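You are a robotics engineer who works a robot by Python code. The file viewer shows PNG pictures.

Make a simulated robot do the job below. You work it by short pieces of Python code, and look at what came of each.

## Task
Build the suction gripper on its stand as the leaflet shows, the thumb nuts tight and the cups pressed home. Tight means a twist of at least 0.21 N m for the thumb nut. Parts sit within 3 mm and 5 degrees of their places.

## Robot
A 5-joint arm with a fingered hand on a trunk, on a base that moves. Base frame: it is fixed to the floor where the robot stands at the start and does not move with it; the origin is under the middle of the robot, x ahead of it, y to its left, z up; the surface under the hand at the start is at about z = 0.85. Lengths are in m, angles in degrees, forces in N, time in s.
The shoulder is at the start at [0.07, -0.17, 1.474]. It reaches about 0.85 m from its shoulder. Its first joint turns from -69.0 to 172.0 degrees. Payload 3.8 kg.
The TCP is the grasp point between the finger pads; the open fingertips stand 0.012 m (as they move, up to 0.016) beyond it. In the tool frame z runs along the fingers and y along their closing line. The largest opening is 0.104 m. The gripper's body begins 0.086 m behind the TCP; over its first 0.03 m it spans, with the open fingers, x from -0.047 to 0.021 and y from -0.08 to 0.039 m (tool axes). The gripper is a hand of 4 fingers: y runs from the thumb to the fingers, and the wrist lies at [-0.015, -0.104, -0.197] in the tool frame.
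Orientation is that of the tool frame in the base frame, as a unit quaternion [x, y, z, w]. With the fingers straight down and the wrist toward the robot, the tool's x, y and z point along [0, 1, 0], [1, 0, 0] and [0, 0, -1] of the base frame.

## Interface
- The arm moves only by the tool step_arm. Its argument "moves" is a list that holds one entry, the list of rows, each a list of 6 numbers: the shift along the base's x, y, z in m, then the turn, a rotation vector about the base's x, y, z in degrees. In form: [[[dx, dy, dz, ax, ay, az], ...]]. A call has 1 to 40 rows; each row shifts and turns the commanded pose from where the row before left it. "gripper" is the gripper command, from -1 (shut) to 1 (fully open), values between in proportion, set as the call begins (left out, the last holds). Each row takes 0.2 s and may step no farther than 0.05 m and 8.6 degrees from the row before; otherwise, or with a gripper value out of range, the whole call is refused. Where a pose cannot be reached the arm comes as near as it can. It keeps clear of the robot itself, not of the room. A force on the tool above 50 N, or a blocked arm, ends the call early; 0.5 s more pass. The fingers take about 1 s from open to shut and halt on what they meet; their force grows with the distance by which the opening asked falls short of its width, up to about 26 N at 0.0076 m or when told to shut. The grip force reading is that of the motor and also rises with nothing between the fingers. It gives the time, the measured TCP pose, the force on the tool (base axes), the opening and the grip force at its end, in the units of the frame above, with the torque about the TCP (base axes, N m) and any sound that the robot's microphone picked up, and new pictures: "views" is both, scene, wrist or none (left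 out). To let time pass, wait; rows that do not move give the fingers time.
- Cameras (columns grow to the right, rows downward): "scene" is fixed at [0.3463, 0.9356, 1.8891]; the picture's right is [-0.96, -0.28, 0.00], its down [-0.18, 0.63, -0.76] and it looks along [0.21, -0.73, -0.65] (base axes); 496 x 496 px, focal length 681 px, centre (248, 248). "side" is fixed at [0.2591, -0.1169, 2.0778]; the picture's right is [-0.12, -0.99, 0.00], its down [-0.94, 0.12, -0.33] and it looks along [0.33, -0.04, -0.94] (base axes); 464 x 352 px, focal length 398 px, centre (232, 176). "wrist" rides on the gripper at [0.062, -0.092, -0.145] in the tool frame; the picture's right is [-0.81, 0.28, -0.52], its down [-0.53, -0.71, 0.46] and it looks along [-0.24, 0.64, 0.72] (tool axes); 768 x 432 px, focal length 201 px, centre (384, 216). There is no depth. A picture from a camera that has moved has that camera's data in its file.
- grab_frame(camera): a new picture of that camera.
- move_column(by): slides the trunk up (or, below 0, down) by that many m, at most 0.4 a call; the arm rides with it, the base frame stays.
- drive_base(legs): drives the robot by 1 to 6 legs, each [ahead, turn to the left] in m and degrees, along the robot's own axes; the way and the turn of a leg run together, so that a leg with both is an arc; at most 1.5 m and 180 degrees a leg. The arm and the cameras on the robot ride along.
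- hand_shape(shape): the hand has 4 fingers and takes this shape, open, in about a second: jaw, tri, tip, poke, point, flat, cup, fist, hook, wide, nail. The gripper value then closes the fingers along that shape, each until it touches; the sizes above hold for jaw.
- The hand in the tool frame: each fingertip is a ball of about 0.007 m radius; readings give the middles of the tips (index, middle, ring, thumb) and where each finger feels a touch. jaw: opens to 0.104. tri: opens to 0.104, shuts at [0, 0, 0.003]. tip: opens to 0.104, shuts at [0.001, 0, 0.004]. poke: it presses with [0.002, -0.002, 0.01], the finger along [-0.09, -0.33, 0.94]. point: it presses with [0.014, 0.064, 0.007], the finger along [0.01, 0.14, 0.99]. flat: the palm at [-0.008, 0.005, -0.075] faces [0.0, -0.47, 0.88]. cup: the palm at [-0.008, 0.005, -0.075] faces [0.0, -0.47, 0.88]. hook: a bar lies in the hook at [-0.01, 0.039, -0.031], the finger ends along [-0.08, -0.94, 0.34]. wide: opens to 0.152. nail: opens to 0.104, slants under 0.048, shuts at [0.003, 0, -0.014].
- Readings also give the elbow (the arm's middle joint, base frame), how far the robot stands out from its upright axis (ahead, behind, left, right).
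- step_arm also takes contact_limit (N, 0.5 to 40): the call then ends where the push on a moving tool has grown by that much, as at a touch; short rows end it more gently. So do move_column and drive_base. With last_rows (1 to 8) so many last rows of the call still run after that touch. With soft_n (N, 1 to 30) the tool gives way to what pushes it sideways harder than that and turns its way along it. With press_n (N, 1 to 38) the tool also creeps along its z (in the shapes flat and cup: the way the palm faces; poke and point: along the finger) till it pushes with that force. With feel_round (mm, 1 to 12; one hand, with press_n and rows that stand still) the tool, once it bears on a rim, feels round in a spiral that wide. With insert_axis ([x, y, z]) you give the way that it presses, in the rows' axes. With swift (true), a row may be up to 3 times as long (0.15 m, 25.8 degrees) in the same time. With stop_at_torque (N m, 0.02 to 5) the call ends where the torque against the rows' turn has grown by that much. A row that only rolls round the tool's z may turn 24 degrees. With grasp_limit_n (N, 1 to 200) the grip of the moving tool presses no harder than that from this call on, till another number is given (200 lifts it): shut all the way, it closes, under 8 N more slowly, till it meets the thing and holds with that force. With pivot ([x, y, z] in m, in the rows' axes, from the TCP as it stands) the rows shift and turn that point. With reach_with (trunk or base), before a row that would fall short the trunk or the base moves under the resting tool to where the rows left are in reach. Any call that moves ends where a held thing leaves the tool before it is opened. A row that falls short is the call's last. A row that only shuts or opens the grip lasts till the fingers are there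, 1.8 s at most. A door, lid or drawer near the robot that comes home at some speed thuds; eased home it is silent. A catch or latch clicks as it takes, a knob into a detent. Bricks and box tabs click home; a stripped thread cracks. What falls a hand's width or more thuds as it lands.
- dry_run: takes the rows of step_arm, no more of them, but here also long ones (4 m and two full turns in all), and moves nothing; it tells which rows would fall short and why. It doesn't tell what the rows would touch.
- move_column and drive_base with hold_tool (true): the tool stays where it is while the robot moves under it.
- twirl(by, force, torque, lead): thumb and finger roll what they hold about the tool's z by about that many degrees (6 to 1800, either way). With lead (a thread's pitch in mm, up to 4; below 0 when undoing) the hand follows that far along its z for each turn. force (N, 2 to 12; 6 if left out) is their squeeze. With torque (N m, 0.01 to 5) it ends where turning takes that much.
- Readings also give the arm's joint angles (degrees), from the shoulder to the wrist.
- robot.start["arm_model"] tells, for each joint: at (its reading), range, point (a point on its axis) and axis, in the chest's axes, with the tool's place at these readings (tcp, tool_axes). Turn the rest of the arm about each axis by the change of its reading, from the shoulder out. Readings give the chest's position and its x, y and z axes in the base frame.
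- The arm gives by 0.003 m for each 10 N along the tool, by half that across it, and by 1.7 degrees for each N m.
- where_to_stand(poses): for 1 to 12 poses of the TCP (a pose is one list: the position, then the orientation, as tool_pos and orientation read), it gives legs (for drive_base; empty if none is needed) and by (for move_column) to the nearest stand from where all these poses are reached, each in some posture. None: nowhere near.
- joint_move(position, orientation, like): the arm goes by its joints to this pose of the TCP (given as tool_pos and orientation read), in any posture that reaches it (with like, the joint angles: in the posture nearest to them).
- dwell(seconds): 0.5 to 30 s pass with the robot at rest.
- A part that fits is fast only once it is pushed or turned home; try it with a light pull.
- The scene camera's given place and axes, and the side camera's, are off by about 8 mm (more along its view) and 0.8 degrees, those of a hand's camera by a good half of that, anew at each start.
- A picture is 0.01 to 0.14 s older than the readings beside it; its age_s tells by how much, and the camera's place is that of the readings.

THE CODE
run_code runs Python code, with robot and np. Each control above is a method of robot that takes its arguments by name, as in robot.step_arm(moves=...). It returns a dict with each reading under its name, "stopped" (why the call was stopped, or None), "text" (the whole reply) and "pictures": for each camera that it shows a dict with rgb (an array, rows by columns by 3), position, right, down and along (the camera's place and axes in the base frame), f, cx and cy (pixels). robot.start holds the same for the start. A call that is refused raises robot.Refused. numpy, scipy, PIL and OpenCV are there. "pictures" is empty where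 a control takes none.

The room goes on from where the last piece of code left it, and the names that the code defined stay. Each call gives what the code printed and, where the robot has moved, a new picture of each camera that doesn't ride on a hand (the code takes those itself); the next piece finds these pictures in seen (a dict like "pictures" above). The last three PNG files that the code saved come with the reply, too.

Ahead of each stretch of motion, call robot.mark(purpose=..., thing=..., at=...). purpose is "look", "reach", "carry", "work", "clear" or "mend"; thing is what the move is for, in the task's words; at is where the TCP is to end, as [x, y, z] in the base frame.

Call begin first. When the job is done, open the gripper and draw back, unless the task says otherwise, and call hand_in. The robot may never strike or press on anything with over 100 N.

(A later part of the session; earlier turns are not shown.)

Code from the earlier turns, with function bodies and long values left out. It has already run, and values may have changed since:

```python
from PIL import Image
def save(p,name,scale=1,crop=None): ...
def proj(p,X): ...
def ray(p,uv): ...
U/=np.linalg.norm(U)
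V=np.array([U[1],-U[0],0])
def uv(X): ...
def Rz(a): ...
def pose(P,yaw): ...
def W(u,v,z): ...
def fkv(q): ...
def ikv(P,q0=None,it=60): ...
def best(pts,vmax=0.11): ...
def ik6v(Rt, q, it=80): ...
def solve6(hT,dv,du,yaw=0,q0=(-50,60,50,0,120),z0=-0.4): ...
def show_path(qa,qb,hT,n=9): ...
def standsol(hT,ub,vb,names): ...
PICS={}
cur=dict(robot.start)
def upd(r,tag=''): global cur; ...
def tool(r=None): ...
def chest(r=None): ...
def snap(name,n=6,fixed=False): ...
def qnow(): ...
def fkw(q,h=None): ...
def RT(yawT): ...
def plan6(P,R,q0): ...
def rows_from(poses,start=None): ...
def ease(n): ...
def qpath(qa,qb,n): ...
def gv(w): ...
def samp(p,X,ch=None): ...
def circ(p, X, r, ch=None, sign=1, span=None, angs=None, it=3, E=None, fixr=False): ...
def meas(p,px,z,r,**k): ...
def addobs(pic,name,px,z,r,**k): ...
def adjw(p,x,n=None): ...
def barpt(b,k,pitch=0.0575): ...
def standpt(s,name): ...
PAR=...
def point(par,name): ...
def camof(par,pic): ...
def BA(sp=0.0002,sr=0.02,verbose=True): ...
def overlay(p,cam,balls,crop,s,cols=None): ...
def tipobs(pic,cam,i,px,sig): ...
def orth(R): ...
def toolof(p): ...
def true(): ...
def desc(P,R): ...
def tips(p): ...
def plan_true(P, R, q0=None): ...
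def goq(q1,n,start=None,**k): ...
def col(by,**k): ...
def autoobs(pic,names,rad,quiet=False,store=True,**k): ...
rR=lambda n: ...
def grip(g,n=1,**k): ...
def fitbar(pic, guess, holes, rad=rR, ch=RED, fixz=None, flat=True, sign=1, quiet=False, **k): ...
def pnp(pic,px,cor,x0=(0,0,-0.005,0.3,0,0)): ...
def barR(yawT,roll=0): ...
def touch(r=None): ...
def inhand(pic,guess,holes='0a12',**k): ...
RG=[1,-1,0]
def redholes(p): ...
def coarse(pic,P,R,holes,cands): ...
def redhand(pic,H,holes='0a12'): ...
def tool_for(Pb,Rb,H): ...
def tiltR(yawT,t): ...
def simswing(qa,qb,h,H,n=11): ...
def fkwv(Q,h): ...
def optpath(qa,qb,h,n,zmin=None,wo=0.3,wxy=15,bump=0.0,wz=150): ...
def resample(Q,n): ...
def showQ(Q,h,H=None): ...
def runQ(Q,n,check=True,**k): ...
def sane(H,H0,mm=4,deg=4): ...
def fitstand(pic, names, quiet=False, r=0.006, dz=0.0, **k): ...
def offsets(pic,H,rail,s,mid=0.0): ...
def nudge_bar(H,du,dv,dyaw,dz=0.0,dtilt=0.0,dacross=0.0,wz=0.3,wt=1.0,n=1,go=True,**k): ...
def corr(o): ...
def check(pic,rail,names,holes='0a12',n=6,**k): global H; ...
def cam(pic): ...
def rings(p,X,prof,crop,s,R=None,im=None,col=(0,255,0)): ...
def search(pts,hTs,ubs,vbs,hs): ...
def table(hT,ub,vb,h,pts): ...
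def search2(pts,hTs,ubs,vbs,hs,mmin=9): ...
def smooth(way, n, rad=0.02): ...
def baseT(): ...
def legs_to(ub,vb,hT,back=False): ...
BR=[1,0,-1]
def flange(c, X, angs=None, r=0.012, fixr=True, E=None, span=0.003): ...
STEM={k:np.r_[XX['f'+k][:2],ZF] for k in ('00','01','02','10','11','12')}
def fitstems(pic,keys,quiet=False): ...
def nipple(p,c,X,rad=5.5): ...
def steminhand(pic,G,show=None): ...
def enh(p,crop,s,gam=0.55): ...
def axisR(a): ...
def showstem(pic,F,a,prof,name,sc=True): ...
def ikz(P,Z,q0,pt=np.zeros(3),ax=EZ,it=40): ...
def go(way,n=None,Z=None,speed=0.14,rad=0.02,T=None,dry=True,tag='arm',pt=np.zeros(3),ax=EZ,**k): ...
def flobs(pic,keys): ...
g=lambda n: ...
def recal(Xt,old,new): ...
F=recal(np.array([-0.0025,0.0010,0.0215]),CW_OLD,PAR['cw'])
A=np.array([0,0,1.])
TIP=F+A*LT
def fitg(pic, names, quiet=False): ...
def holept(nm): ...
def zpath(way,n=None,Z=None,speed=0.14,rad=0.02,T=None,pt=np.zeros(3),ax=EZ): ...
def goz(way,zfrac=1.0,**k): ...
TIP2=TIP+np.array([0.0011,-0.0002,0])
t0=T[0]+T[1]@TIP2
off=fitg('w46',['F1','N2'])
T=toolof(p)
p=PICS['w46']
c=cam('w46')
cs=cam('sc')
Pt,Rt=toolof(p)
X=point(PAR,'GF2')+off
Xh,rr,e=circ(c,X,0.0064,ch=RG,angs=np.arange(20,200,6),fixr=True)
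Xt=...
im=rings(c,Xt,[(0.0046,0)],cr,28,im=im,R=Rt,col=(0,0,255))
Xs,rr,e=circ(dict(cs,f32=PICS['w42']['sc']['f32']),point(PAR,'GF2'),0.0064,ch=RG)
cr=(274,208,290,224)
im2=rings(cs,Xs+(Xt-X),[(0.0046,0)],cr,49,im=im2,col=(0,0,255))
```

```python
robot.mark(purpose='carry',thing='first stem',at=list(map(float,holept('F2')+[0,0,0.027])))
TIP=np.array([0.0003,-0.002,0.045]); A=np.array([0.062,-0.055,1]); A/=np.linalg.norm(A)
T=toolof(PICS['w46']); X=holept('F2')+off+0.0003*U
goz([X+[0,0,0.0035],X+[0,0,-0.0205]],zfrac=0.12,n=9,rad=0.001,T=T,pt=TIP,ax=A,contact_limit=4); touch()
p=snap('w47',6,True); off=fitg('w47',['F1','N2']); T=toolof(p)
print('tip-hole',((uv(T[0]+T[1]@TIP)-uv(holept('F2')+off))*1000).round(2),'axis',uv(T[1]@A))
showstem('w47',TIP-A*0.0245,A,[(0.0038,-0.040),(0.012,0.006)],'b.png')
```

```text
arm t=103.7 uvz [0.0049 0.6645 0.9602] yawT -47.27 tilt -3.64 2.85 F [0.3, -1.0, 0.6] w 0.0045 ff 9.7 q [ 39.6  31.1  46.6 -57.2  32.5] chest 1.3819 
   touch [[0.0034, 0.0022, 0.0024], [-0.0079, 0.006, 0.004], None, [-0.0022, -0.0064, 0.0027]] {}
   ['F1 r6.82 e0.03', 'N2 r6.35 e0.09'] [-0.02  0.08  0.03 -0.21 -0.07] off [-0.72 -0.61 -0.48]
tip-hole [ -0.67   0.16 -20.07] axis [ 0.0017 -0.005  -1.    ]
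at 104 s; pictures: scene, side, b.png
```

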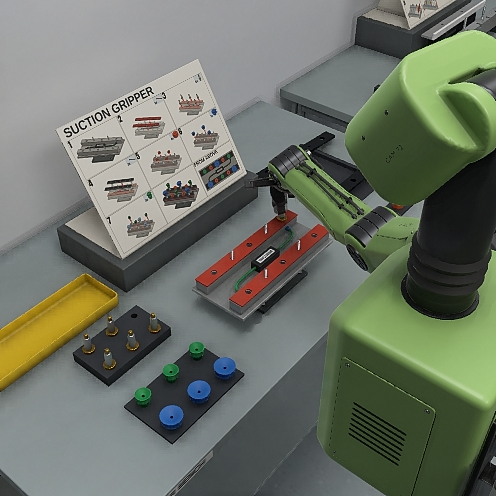

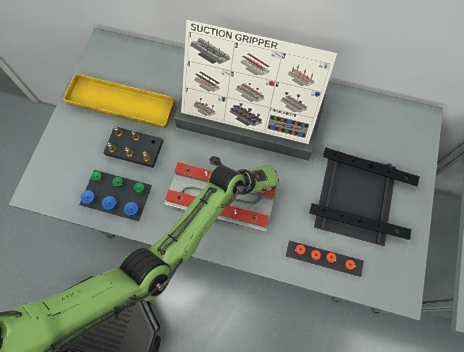

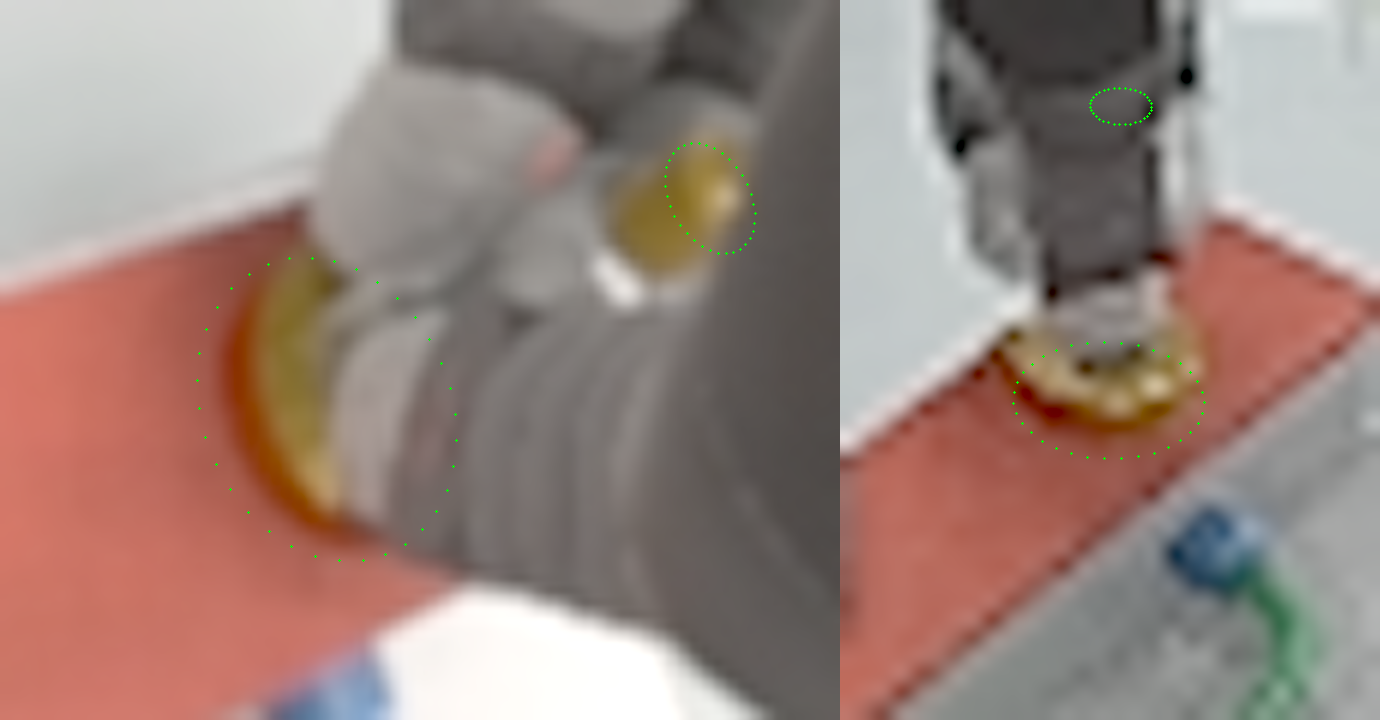

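```python
go([T[0]+T[1]@TIP-[0,0,0.003]],n=2,T=T,pt=TIP,ax=A,contact_limit=2.5); touch()
robot.mark(purpose='clear',thing='first stem',at=list(map(float,tool()[0]+[0,0,0.04])))
grip(gv(0.034),1)
p=snap('w48',8,True); off=fitg('w48',['F1','N2']); c=cam('w48'); X=holept('F2')+off
cr=(340,222,420,292); im=rings(c,X,[(0.012,0),(0.012,0.006),(0.007,0.035),(0.0038,0.046)],cr,10,im=enh(p,cr,10,0.7))
cs=cam('sc'); cr=(266,190,298,228); im2=rings(cs,holept('F2'),[(0.012,0),(0.012,0.006),(0.0038,0.046)],cr,18,im=enh(p['sc'],cr,18,0.7))
Image.fromarray(np.hstack([im[:684],im2])).save('a.png')
```

```text
arm t=104.7 uvz [0.0051 0.6645 0.9599] yawT -47.27 tilt -3.64 2.85 F [0.3, -0.9, 0.1] w 0.0046 ff 11.8 q [ 39.7  31.1  46.3 -57.   32.4] chest 1.3819 STOP:stopped in row 2: the force on the tool changed by as much as was asked; the commanded pose now lies on the row's line, as far along as the tool got
   touch [[0.0033, 0.0023, 0.0029], [-0.0064, 0.0064, 0.0036], None, [-0.0015, -0.0073, 0.0025]] {}
grip t=106.0 uvz [0.0052 0.665  0.9609] yawT -47.27 tilt -3.64 2.85 F [0.4, -0.9, 0.2] w 0.0344 ff 0.0 q [ 39.8  31.1  46.2 -57.   32.4] chest 1.3819 
   tips [[0.0087, 0.0233, 0.0044], [-0.0089, 0.0249, 0.0037], [-0.025, -0.0073, -0.0557], [-0.0004, -0.0251, 0.0032]] {}
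   ['F1 r6.83 e0.03', 'N2 r6.36 e0.09'] [-0.01  0.07  0.03 -0.18 -0.06] off [-0.6  -0.74 -0.42]
at 106 s; pictures: scene, side, a.png
```

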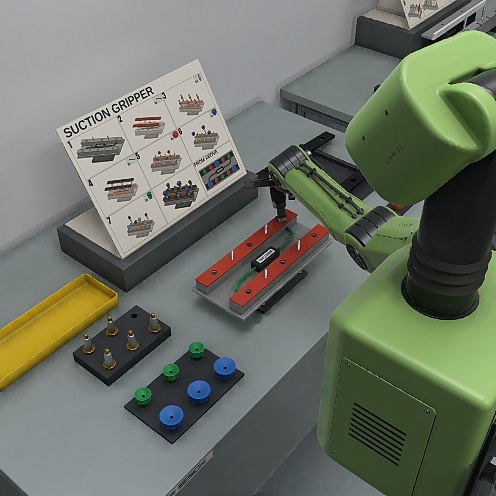

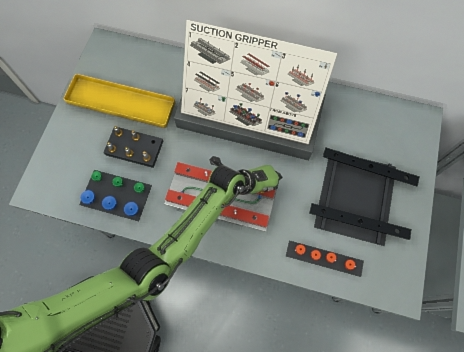

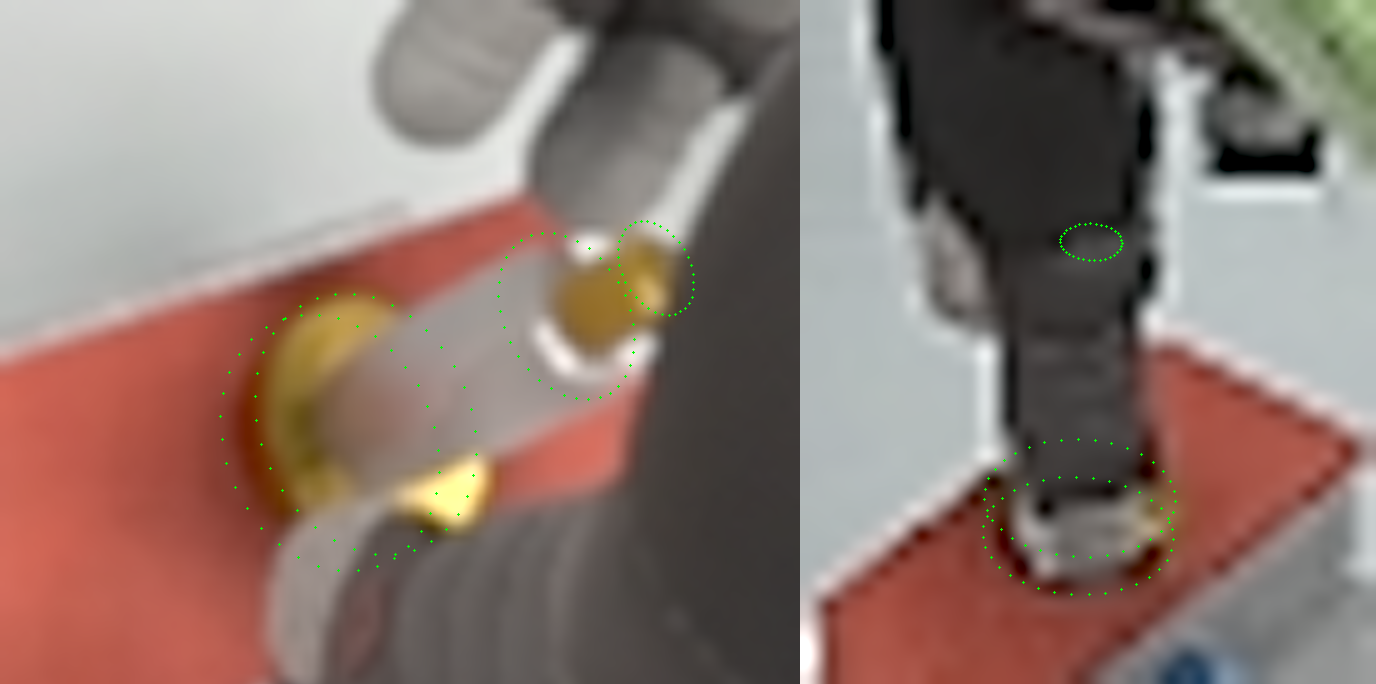

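```python
left=['00','01','10','11','12']
GS=np.array([-0.0005,0.0003,0.0207])
PN=[50]
def nm_():
    PN[0]+=1; return 'p%d'%PN[0]
def fetch_stem(k,label):
    robot.mark(purpose='reach',thing=label,at=list(map(float,STEM[k]+[0,0,0.0207])))
    T=true(); hov=STEM[k]+[0,0,0.060]
    goz([np.r_[T[0][:2],1.008],np.r_[(0.25*T[0]+0.75*hov)[:2],1.008] if uv(T[0])[0]<0.2 else np.r_[(0.4*T[0]+0.6*hov)[:2],1.008],np.r_[hov[:2],0.975],hov],T=T,speed=0.2,rad=0.02,gripper=gv(0.034),grasp_limit_n=200)
    pic=nm_(); p=snap(pic,4); off,ob=fitstems(pic,left); T=toolof(p)
    assert np.linalg.norm(off)<0.004
    X=STEM[k]+off
    goz([X+[0,0,0.028],X],zfrac=0.5,n=4,T=T,pt=GS,rad=0.008)
    grip(gv(0.005),2)
    pic=nm_(); p=snap(pic,6); left.remove(k); T=toolof(p)
    if left: off,ob=fitstems(pic,left,quiet=True)
    G=T[1].T@(STEM[k]+off-T[0]); print('  flange in tool',(G*1000).round(2)); steminhand(pic,G)
    return G,pic
G,pic=fetch_stem('01','second stem')
showstem(pic,G,[0,0,1],[(0.0038,-0.040),(0.012,0.0)],'b.png')
```

```text
arm t=109.3 uvz [0.4491 0.7479 0.942 ] yawT 8.27 tilt 0.09 0.07 F [0.3, -1.1, 0.2] w 0.0349 ff 0.0 q [ 41.3  -4.8  52.9 -57.3  -6.1] chest 1.3819 
['00 r12.24 e0.13', '01 r12.34 e0.09', '10 r12.08 e0.06', '11 r12.12 e0.07', '12 r12.30 e0.17'] [ 0.04  0.06  0.05 -0.05 -0.14  0.17  0.01 -0.14  0.07 -0.06 -0.05] off [-0.43 -0.18 -0.31]
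arm t=110.6 uvz [0.4499 0.7468 0.8976] yawT 7.70 tilt 0.05 -0.25 F [-0.2, -0.1, 0.1] w 0.0349 ff 0.0 q [ 43.2  -4.6  40.5 -47.1  -5.5] chest 1.3819 
grip t=112.1 uvz [0.4499 0.7464 0.8977] yawT 7.70 tilt 0.05 -0.25 F [-0.3, 0.4, -0.2] w 0.0079 ff 10.7 q [ 43.1  -4.6  40.6 -47.1  -5.5] chest 1.3819 
   tips [[0.0089, 0.008, 0.0034], [-0.0089, 0.0099, 0.0041], [-0.0252, -0.0071, -0.0619], [0.0009, -0.0098, 0.0019]] {'touch': [[0.0049, 0.0044, 0.0029], [-0.0066, 0.0073, 0.0027], None, [0.0013, -0.0051, 0.0021]]}
  flange in tool [-1.75 -0.15 18.47]
  flange [-1.69  1.77 18.47] e 0.10 nipple [ -1.81   4.13 -17.53] area 93
at 112 s; pictures: scene, side, b.png
```

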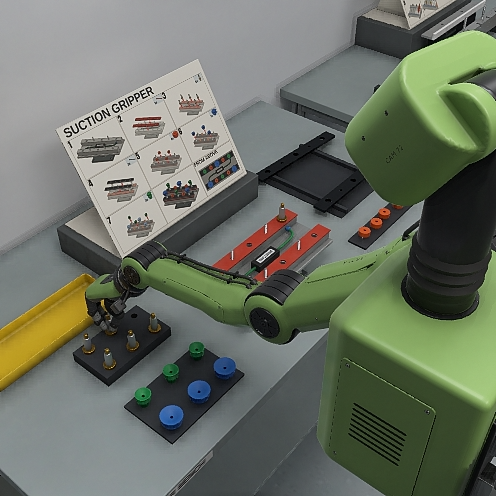

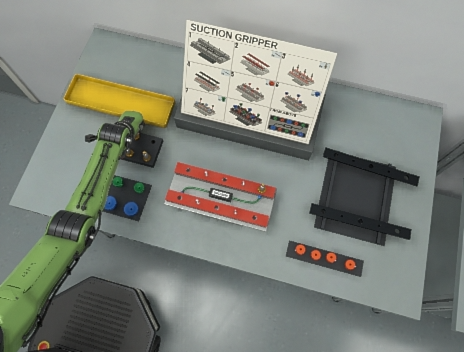

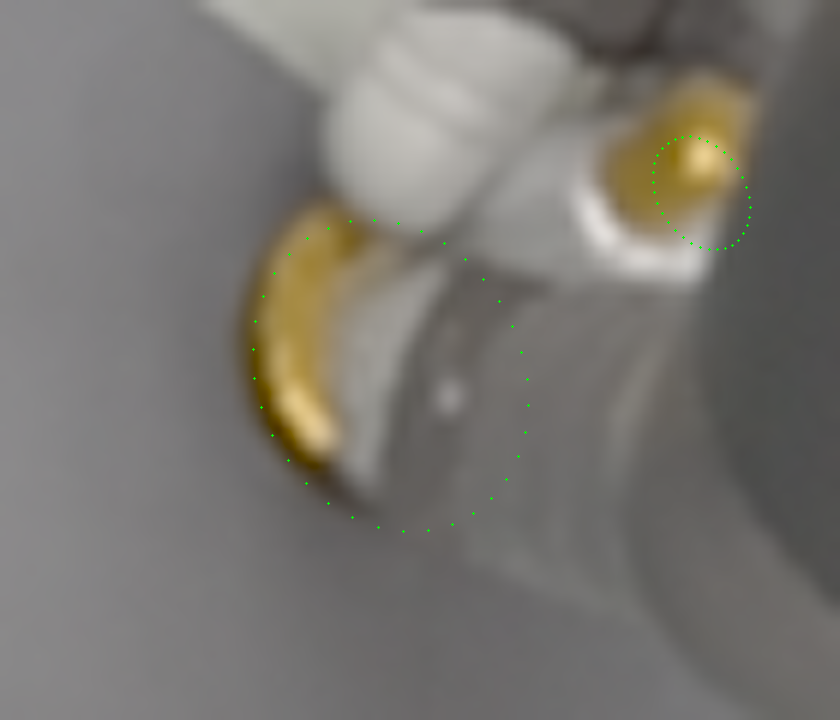

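```python
LT=0.0245
def carry_stem(G,hole,label):
    robot.mark(purpose='carry',thing=label,at=list(map(float,holept(hole)+[0,0,0.026])))
    tip=np.array([G[0],0.0,G[2]+LT]); X=holept(hole); T=true(); t0=T[0]+T[1]@tip
    go([np.r_[t0[:2],0.972],np.r_[X[:2],0.972],X+[0,0,0.009]],speed=0.17,rad=0.025,pt=tip,T=T); touch()
def meas_stem(G,hole,refs,name='b.png',tip0=None):
    pic=nm_(); p=snap(pic,8,True); off=fitg(pic,refs); c=cam(pic); Pt,Rt=toolof(p); X=holept(hole)+off
    q,area=nipple(p,c,Pt+Rt@np.array([G[0],0.002,G[2]-0.036])); d=Rt.T@ray(c,q); o=Rt.T@(c['position']-Pt); nn=o+d*(G[2]-0.036-o[2])/d[2]
    Xt=Pt+Rt@(np.array([G[0]+0.0005,-0.0005,G[2]+LT]) if tip0 is None else tip0)
    Xt,rr,e=circ(c,Xt,0.0046,ch=BR,sign=-1,angs=np.arange(-105,10,6),fixr=True,E=Rt[:,:2].T,span=0.003)
    tip=Rt.T@(Xt-Pt); a=tip-nn; a/=np.linalg.norm(a)
    print('  nipple',(nn*1000).round(2),'area %.0f tip'%area,(tip*1000).round(2),'e %.2f axis'%e,a.round(3),'tip-hole',(uv(Xt-X)*1000).round(2))
    cr=(345,232,415,292); im=rings(c,X,[(0.0064,0)],cr,13,im=enh(p,cr,13,0.7)); im=rings(c,Xt,[(0.0046,0),(0.012,-LT+0.003),(0.0038,-LT-0.040)],cr,13,im=im,R=Rt@axisR(a),col=(0,0,255))
    cs=cam('sc'); Xs=holept(hole); q=proj(cs,Xs)[0]; cr=(int(q[0])-10,int(q[1])-24,int(q[0])+10,int(q[1])+6)
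    im2=rings(cs,Xs,[(0.0064,0)],cr,26,im=enh(p['sc'],cr,26,0.7)); im2=rings(cs,Xs+(Xt-X),[(0.0046,0),(0.012,-LT+0.003),(0.0038,-LT-0.040)],cr,26,im=im2,R=Rt@axisR(a),col=(0,0,255))
    Image.fromarray(np.hstack([im,im2])).save(name)
    return dict(T=(Pt,Rt),X=X,tip=tip,a=a,pic=pic)
carry_stem(G,'N2','second stem'); p=snap('tmp',2); save(p,'a.png',1.6)
```

```text
arm t=116.4 uvz [0.0033 0.5746 0.9878] yawT -76.70 tilt -0.11 0.01 F [-0.2, 0.3, -1.2] w 0.009 ff 13.6 q [ 25.8  37.1  72.8 -85.8  64. ] chest 1.3819 
   touch [[0.0043, 0.0041, 0.0028], [-0.0072, 0.0069, 0.0035], None, [-0.0007, -0.0044, 0.0022]] {}
at 116 s; pictures: scene, side, a.png
```

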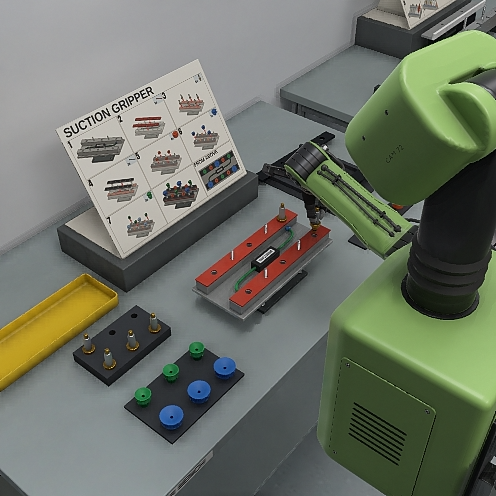

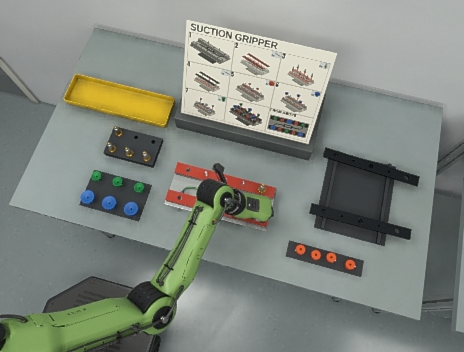

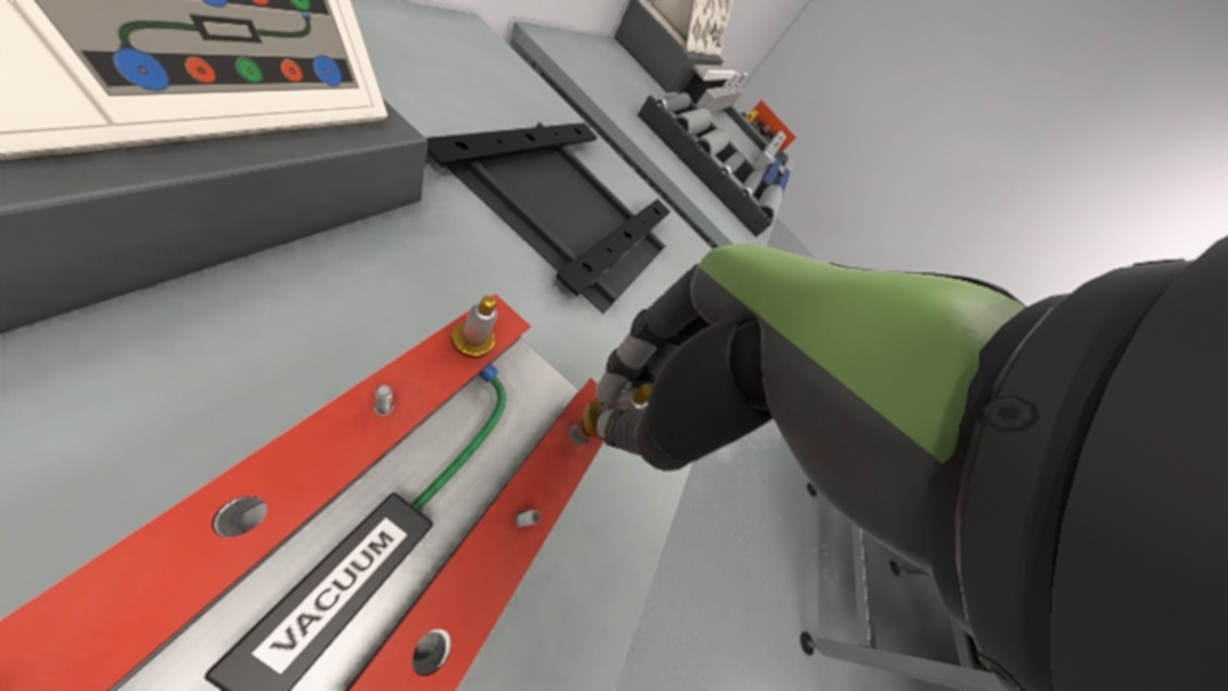

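```python
m=meas_stem(G,'N2',['F1','N1'])
```

```text
['F1 r6.77 e0.04', 'N1 r6.83 e0.06'] [ 0.1  -0.25 -0.11  0.49 -0.01] off [-0.95  0.   -0.07]
  nipple [ -2.29   3.51 -17.53] area 84 tip [-1.3   0.63 42.97] e 0.07 axis [ 0.016 -0.048  0.999] tip-hole [-0.32  0.84  9.25]
at 116 s; pictures: b.png
```

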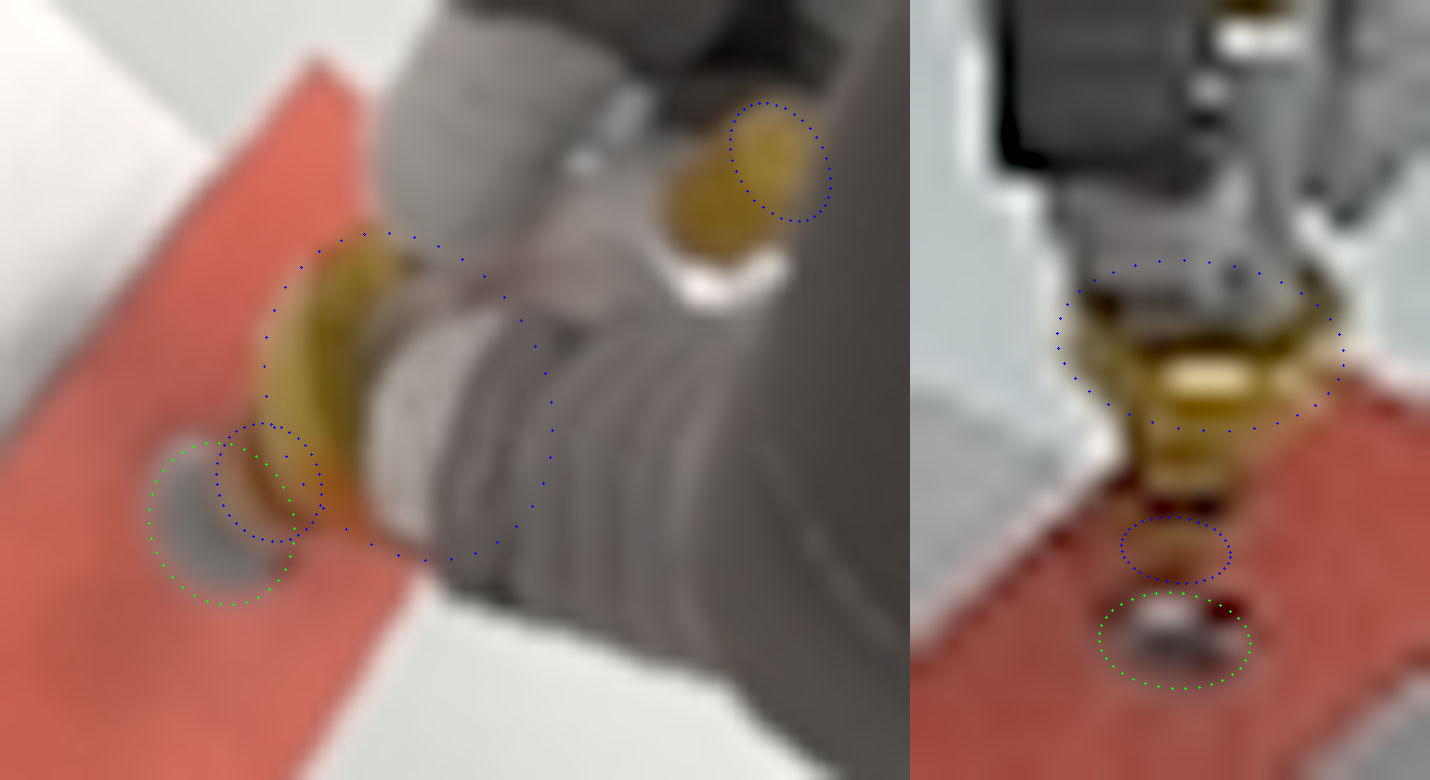

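```python
def direct_hole(m):
    c=cam(m['pic']); d=c['position']-m['X']; a0=np.degrees(np.arctan2(d@U,d@V))
    X2,rr,e=circ(c,m['X'],0.0065,ch=RG,angs=a0+np.arange(-90,91,6),fixr=True,span=0.002); print('  direct hole',(uv(X2-m['X'])*1000).round(2),'e %.2f'%e); return X2
def insert_stem(m,X,limit=4):
    goz([X+[0,0,0.004],X+[0,0,-0.022]],zfrac=0.18,n=9,rad=0.001,T=m['T'],pt=m['tip'],ax=m['a'],contact_limit=limit); touch()
    T=true(); dep=(X[2]-(T[0]+T[1]@m['tip'])[2])*1000; print('  depth %.1f'%dep); return dep
X=(direct_hole(m)+m['X'])/2
dep=insert_stem(m,X)
```

```text
direct hole [-0.52  0.4   0.  ] e 0.03
arm t=118.7 uvz [0.0052 0.5736 0.9581] yawT -67.51 tilt -0.91 2.64 F [-0.2, -0.9, 1.9] w 0.0084 ff 11.2 q [ 21.2  36.6  72.9 -76.5  59.2] chest 1.3823 
   touch [[0.0042, 0.0042, 0.002], [-0.0063, 0.0063, 0.0042], None, [-0.0011, -0.0066, 0.0027]] {}
  depth 20.4
at 119 s; pictures: scene, side
```

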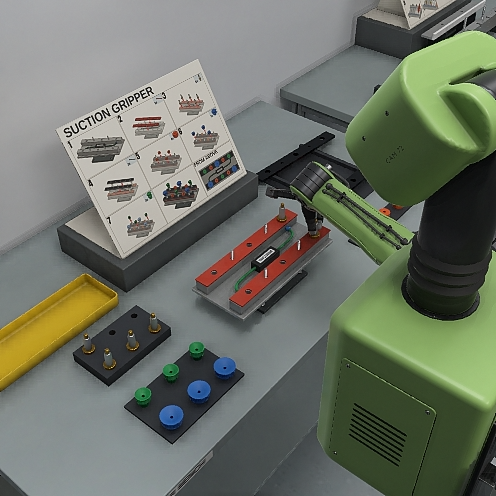

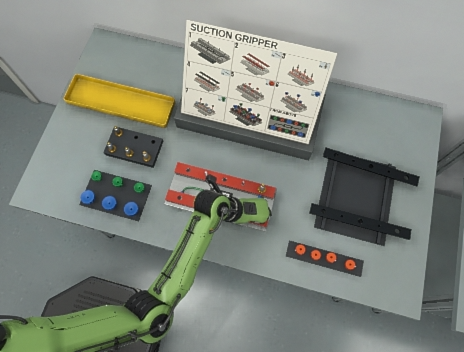

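```python
GS=np.array([0.0003,0.0016,0.0212])
def release_stem(label):
    robot.mark(purpose='clear',thing=label,at=list(map(float,tool()[0]+[0,0,0.05])))
    grip(gv(0.034),1)
def goodrefs(empty):
    p=snap('tmp',2); c=cam('tmp'); out=[]
    for n in empty:
        X=point(PAR,'G'+n); q=proj(c,X)[0]
        if 20<q[0]<600 and 15<q[1]<415 and (X-c['position'])@c['along']>0.05:
            X2,rr,e=circ(c,X,0.0064,ch=RG)
            if e<0.16 and 0.0056<rr<0.0072 and np.linalg.norm(X2-X)<0.004: out.append(n)
    return out
release_stem('second stem')
G,pic=fetch_stem('00','third stem')
assert cur['finger_force']>5 and cur['gripper_width']>0.004
carry_stem(G,'F1','third stem')
refs=goodrefs(['F0','N0','N1']); print(refs)
m=meas_stem(G,'F1',refs); Xd=direct_hole(m)
```

```text
grip t=120.0 uvz [0.0053 0.5728 0.9549] yawT -67.51 tilt -1.02 2.64 F [-0.4, 0.3, 0.6] w 0.0343 ff 0.1 q [ 21.1  36.6  72.8 -76.4  59.2] chest 1.3822 
   tips [[0.008, 0.0227, 0.0044], [-0.0092, 0.0243, 0.0034], [-0.0246, -0.0068, -0.0564], [0.0003, -0.0256, 0.003]] {}
arm t=123.9 uvz [0.5094 0.7483 0.9392] yawT 16.08 tilt -0.15 0.17 F [-0.1, -0.6, -0.5] w 0.0328 ff 0.1 q [ 43.9  -9.4  46.5 -54.  -11.5] chest 1.3822 
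['00 r12.32 e0.18', '10 r12.04 e0.11', '11 r12.30 e0.16', '12 r12.48 e0.12'] [ 0.04  0.02 -0.15  0.01  0.11  0.15  0.02 -0.17  0.03] off [-0.2  -1.61  0.19]
arm t=125.2 uvz [0.5097 0.7445 0.9017] yawT 14.95 tilt 0.24 -0.10 F [0.7, -0.6, -0.6] w 0.0328 ff 0.1 q [ 45.   -9.1  36.9 -45.9 -10.4] chest 1.3822 
grip t=127.4 uvz [0.5099 0.7443 0.9018] yawT 14.95 tilt 0.15 -0.17 F [-0.2, 0.4, 2.2] w 0.0085 ff 14.7 q [ 45.   -9.1  36.9 -45.9 -10.4] chest 1.3822 
   tips [[0.0092, 0.0097, 0.0032], [-0.009, 0.0124, 0.0029], [-0.0252, -0.004, -0.0659], [0.0015, -0.0084, 0.0021]] {'touch': [[0.0048, 0.0073, 0.0028], [-0.006, 0.0077, 0.0051], None, [0.0, -0.0023, 0.002]]}
  flange in tool [-0.93  2.78 22.56]
  flange [-0.81  3.58 22.56] e 0.10 nipple [ -0.68   4.29 -13.44] area 102
arm t=131.8 uvz [0.1166 0.6637 0.9912] yawT -44.70 tilt -0.04 0.22 F [-0.2, -0.1, -0.6] w 0.0093 ff 15.3 q [ 31.7  25.4  72.8 -75.9  36.9] chest 1.3822 
   touch [[0.0042, 0.0087, 0.0026], [-0.0066, 0.0088, 0.0038], None, [-0.0015, -0.0028, 0.0016]] {}
['F0', 'N1']
   ['F0 r6.88 e0.05', 'N1 r6.52 e0.08'] [ 0.   -0.06  0.    0.08 -0.1 ] off [ 0.01  0.06 -0.68]
  nipple [ -2.14   6.62 -13.44] area 106 tip [-1.38  1.3  47.06] e 0.07 axis [ 0.013 -0.088  0.996] tip-hole [-3.22  1.24  8.77]
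  direct hole [0.22 0.16 0.  ] e 0.05
at 132 s; pictures: scene, side, b.png
```

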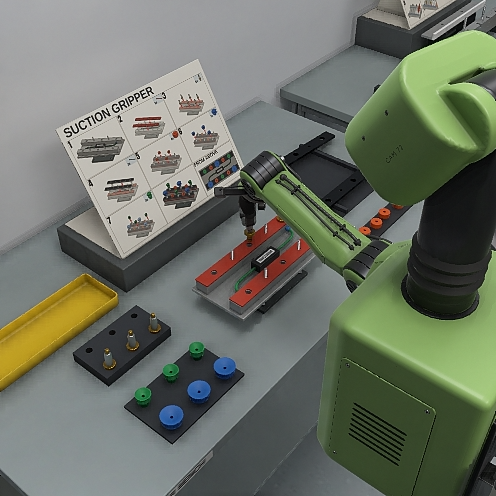

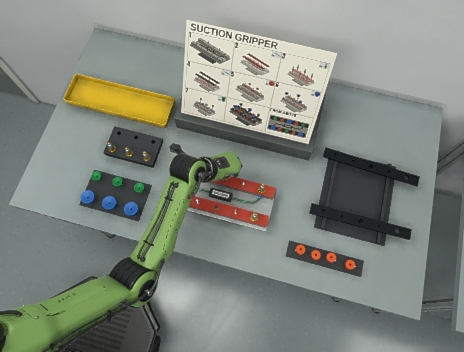

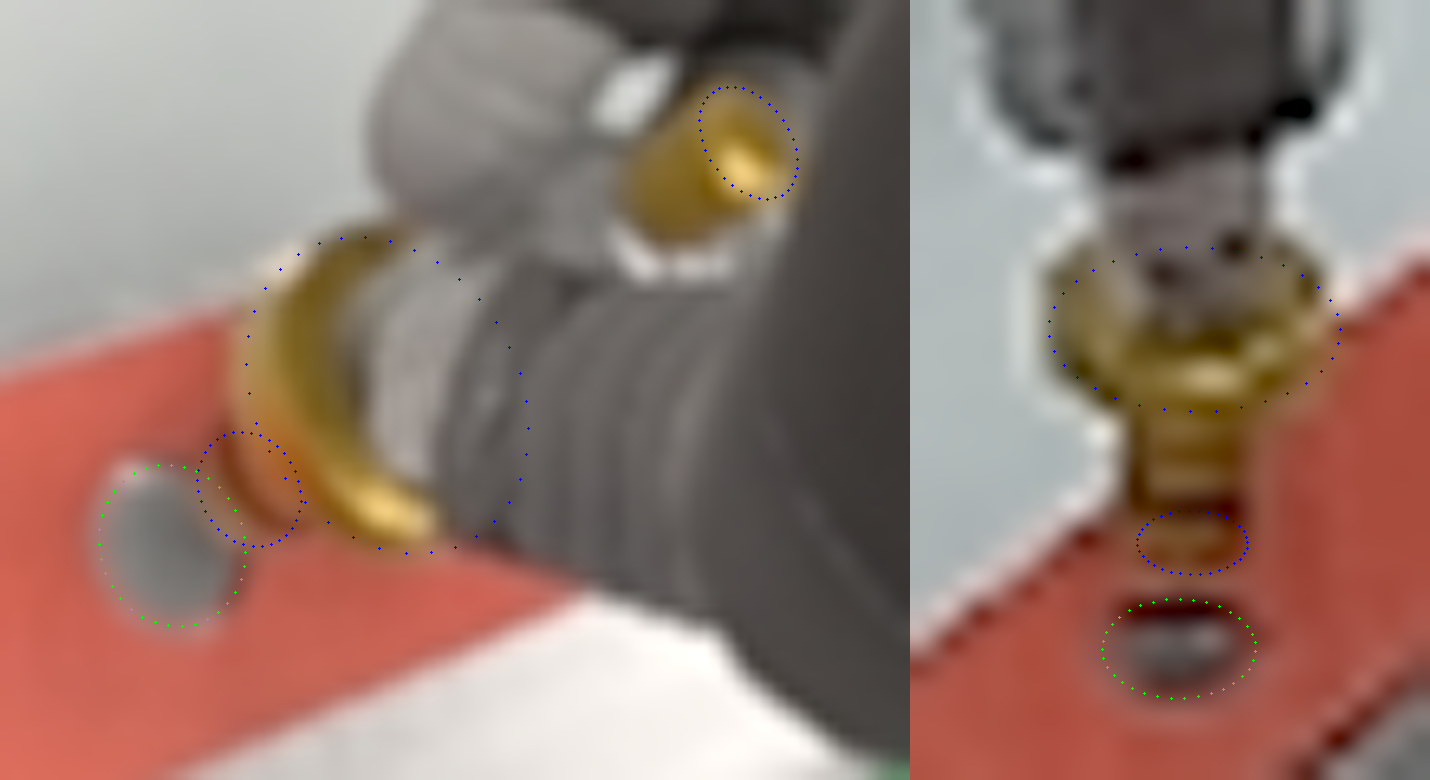

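```python
import inspect
print(left)
dep=insert_stem(m,(Xd+m['X'])/2)
print(dep)
```

```text
['10', '11', '12']
arm t=133.4 uvz [0.124  0.6585 0.9799] yawT -38.52 tilt -0.88 4.86 F [0.7, -0.2, -1.0] w 0.0098 ff 15.0 q [ 26.4  25.4  77.5 -70.1  33.9] chest 1.3822 STOP:stopped in row 6: the force on the tool changed by as much as was asked; the commanded pose now lies on the row's line, as far along as the tool got
   touch [[0.0042, 0.0071, 0.0026], [-0.0074, 0.0081, 0.0044], None, [-0.0013, -0.0015, 0.0017]] {}
  depth 1.1
1.0595299234628097
at 133 s; pictures: scene, side
```

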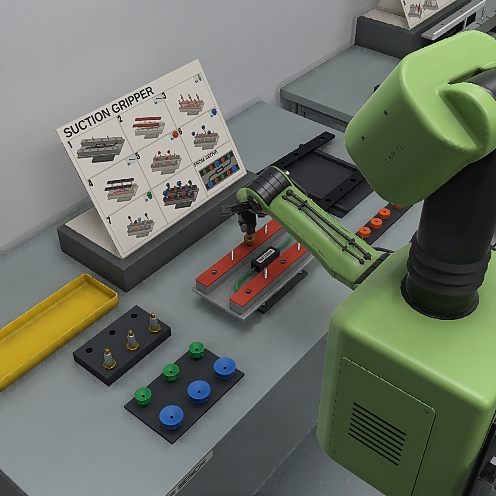

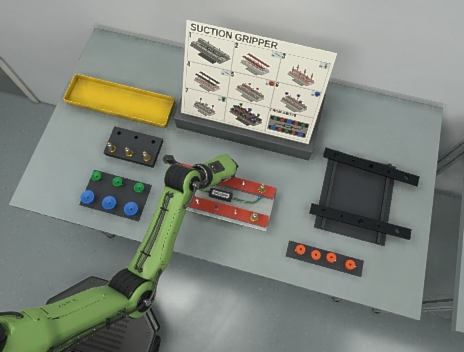

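```python
print(refs, G, m['tip'], m['a'])
m_old=m
m2=meas_stem(G,'F1',refs); Xd2=direct_hole(m2)
print(uv(m_old['X']),uv(Xd),uv(m2['X']),uv(Xd2), uv(holept('F1')))
```

```text
['F0', 'N1'] [-0.0009  0.0028  0.0226] [-0.0014  0.0013  0.0471] [ 0.0125 -0.0877  0.9961]
   ['F0 r6.81 e0.04', 'N1 r6.48 e0.05'] [ 0.04 -0.13 -0.06  0.4   0.03] off [-0.51 -0.23  0.23]
  nipple [ -2.32   6.22 -13.44] area 104 tip [-0.43 -0.5  47.06] e 0.00 axis [ 0.031 -0.11   0.993] tip-hole [ 2.7  -1.12 -2.13]
  direct hole [0.46 0.4  0.  ] e 0.14
[0.1206 0.6616 0.9343] [0.1208 0.6618 0.9343] [0.1201 0.6613 0.9352] [0.1206 0.6617 0.9352] [0.1206 0.6615 0.935 ]
at 133 s; pictures: b.png
```

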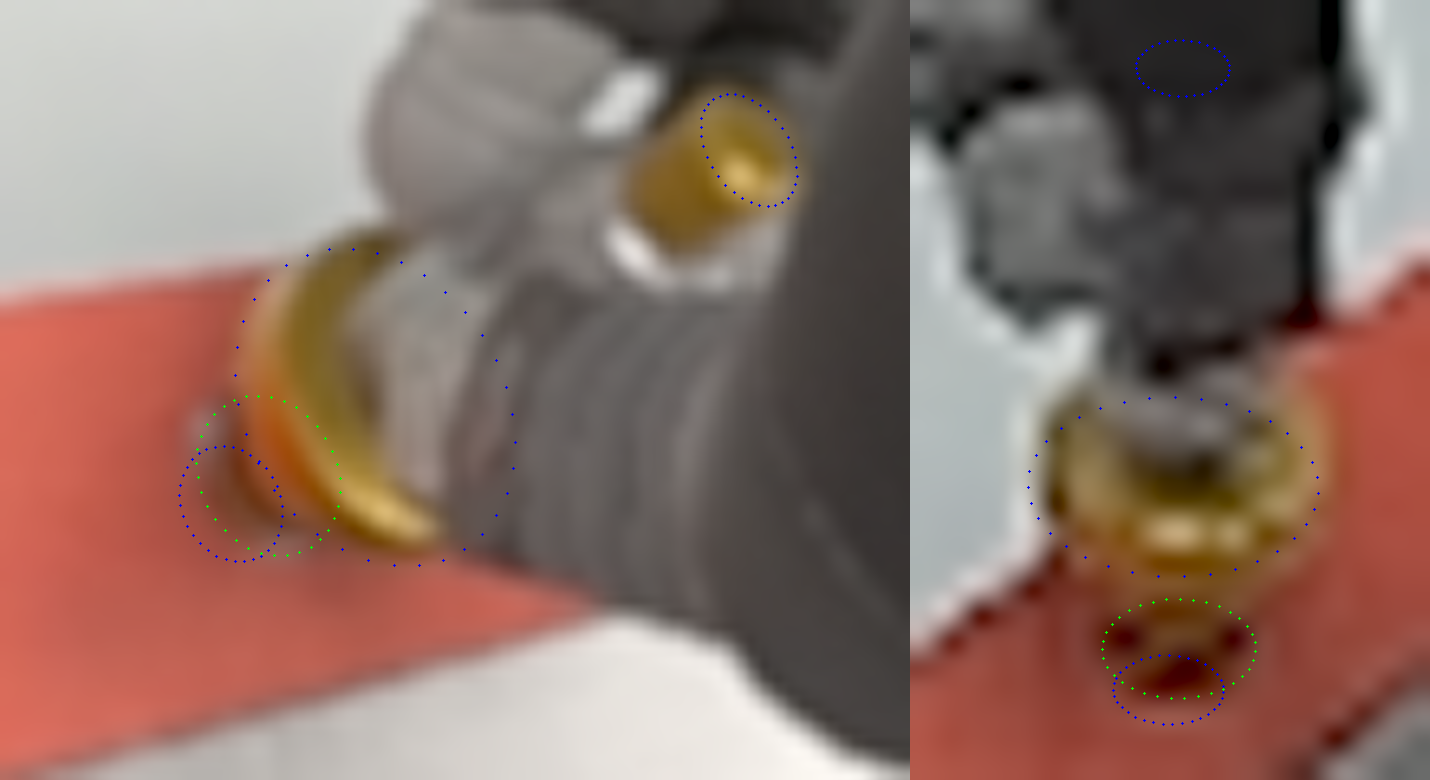

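```python
p=PICS[m2['pic']]; p0=PICS[m_old['pic']]
cr=(350,245,395,285)
a=enh(p0,cr,18,0.6); b=enh(p,cr,18,0.6)
Image.fromarray(np.hstack([a,b])).save('a.png')
cs=cam('sc'); Xs=holept('F1'); q=proj(cs,Xs)[0]; cr=(int(q[0])-12,int(q[1])-22,int(q[0])+12,int(q[1])+8)
Image.fromarray(np.hstack([enh(p0['sc'],cr,26,0.7),enh(p['sc'],cr,26,0.7)])).save('b.png')
print(p.keys())
for mm in (m_old,m2):
    Pt,Rt=mm['T']; print(uv(Pt), uv(Pt+Rt@m_old['tip']-mm['X'])*1000, uv(Rt@m_old['a']))
```

```text
dict_keys(['position', 'right', 'down', 'along', 'f', 'cx', 'cy', 'age_s', 'rgb', 'f32', 'tool', 'reading', 'sc', 'sd'])
[0.1194 0.6628 0.9901] [-3.2191  1.2379  8.7696] [ 0.0675 -0.0504 -0.9964]
[0.1257 0.6581 0.98  ] [ 0.8341 -0.3106 -1.9677] [ 0.0023 -0.0015 -1.    ]
at 133 s; pictures: a.png, b.png
```

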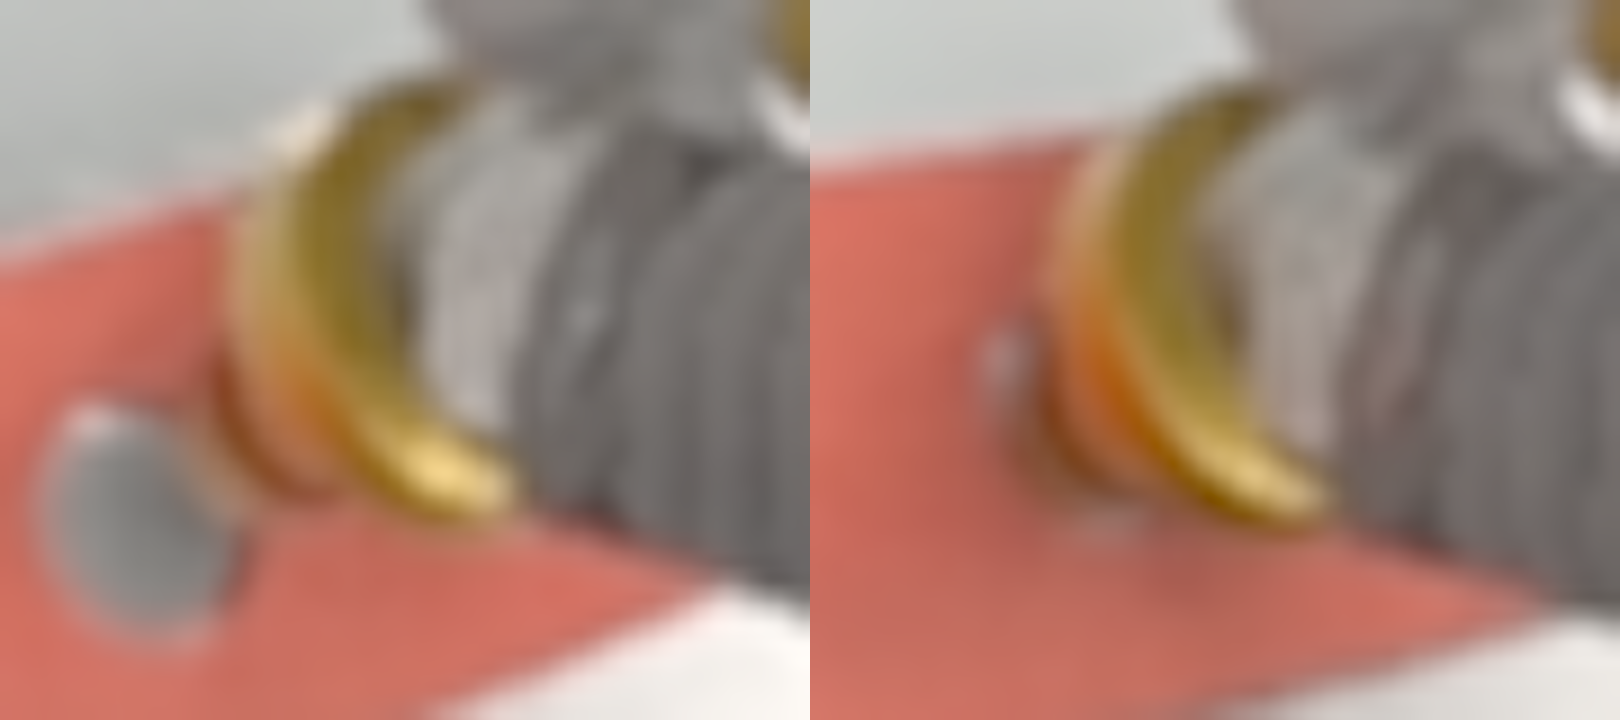

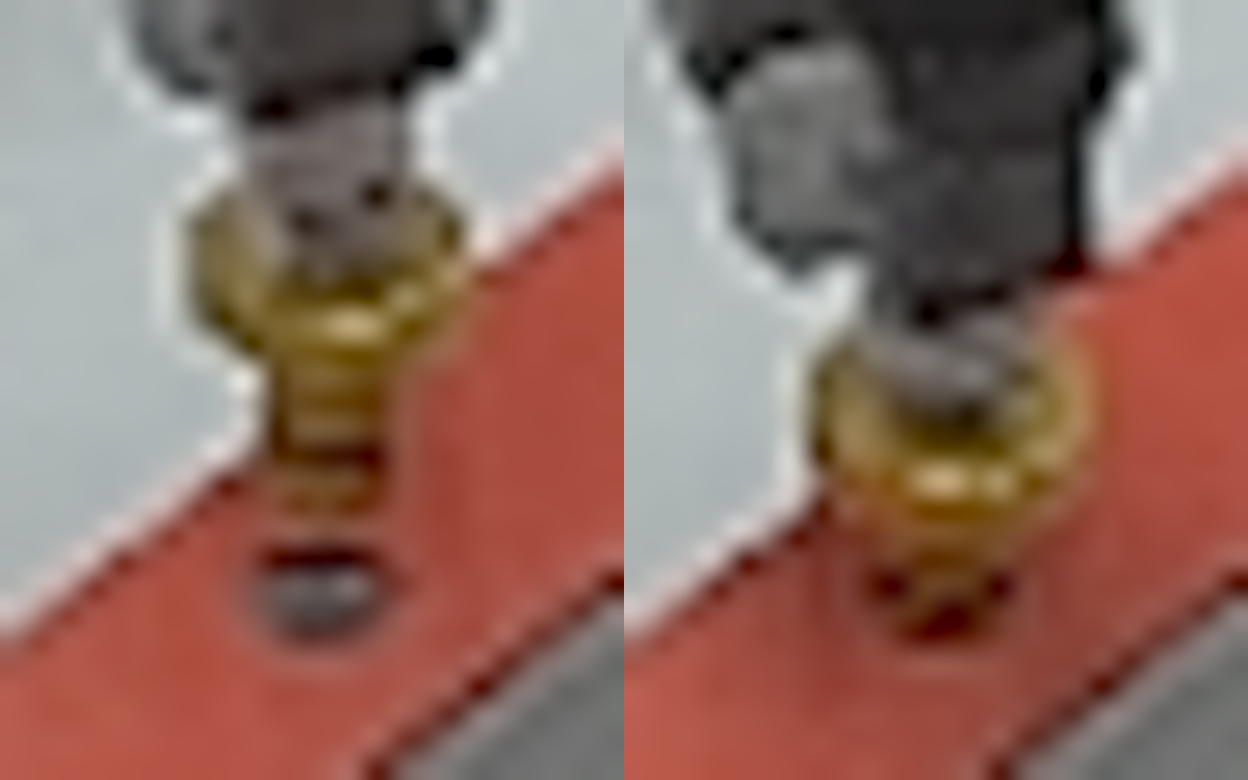

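```python
Xh=(m2['X']+Xd2)/2
goz([Xh+[0,0,-0.004],Xh+[0,0,-0.022]],zfrac=0.3,n=6,rad=0.001,T=m2['T'],pt=m_old['tip'],ax=m_old['a'],contact_limit=5); touch()
T=true(); print((Xh[2]-(T[0]+T[1]@m_old['tip'])[2])*1000)
```

```text
arm t=135.2 uvz [0.1229 0.6599 0.9609] yawT -37.09 tilt -1.00 5.07 F [0.6, -0.7, 2.9] w 0.0101 ff 16.8 q [ 25.7  25.   74.9 -66.1  33.1] chest 1.3823 
   touch [[0.0044, 0.007, 0.003], [-0.0059, 0.0092, 0.0047], None, [-0.001, -0.0028, 0.002]] {}
20.348206481051513
at 135 s; pictures: scene, side
```

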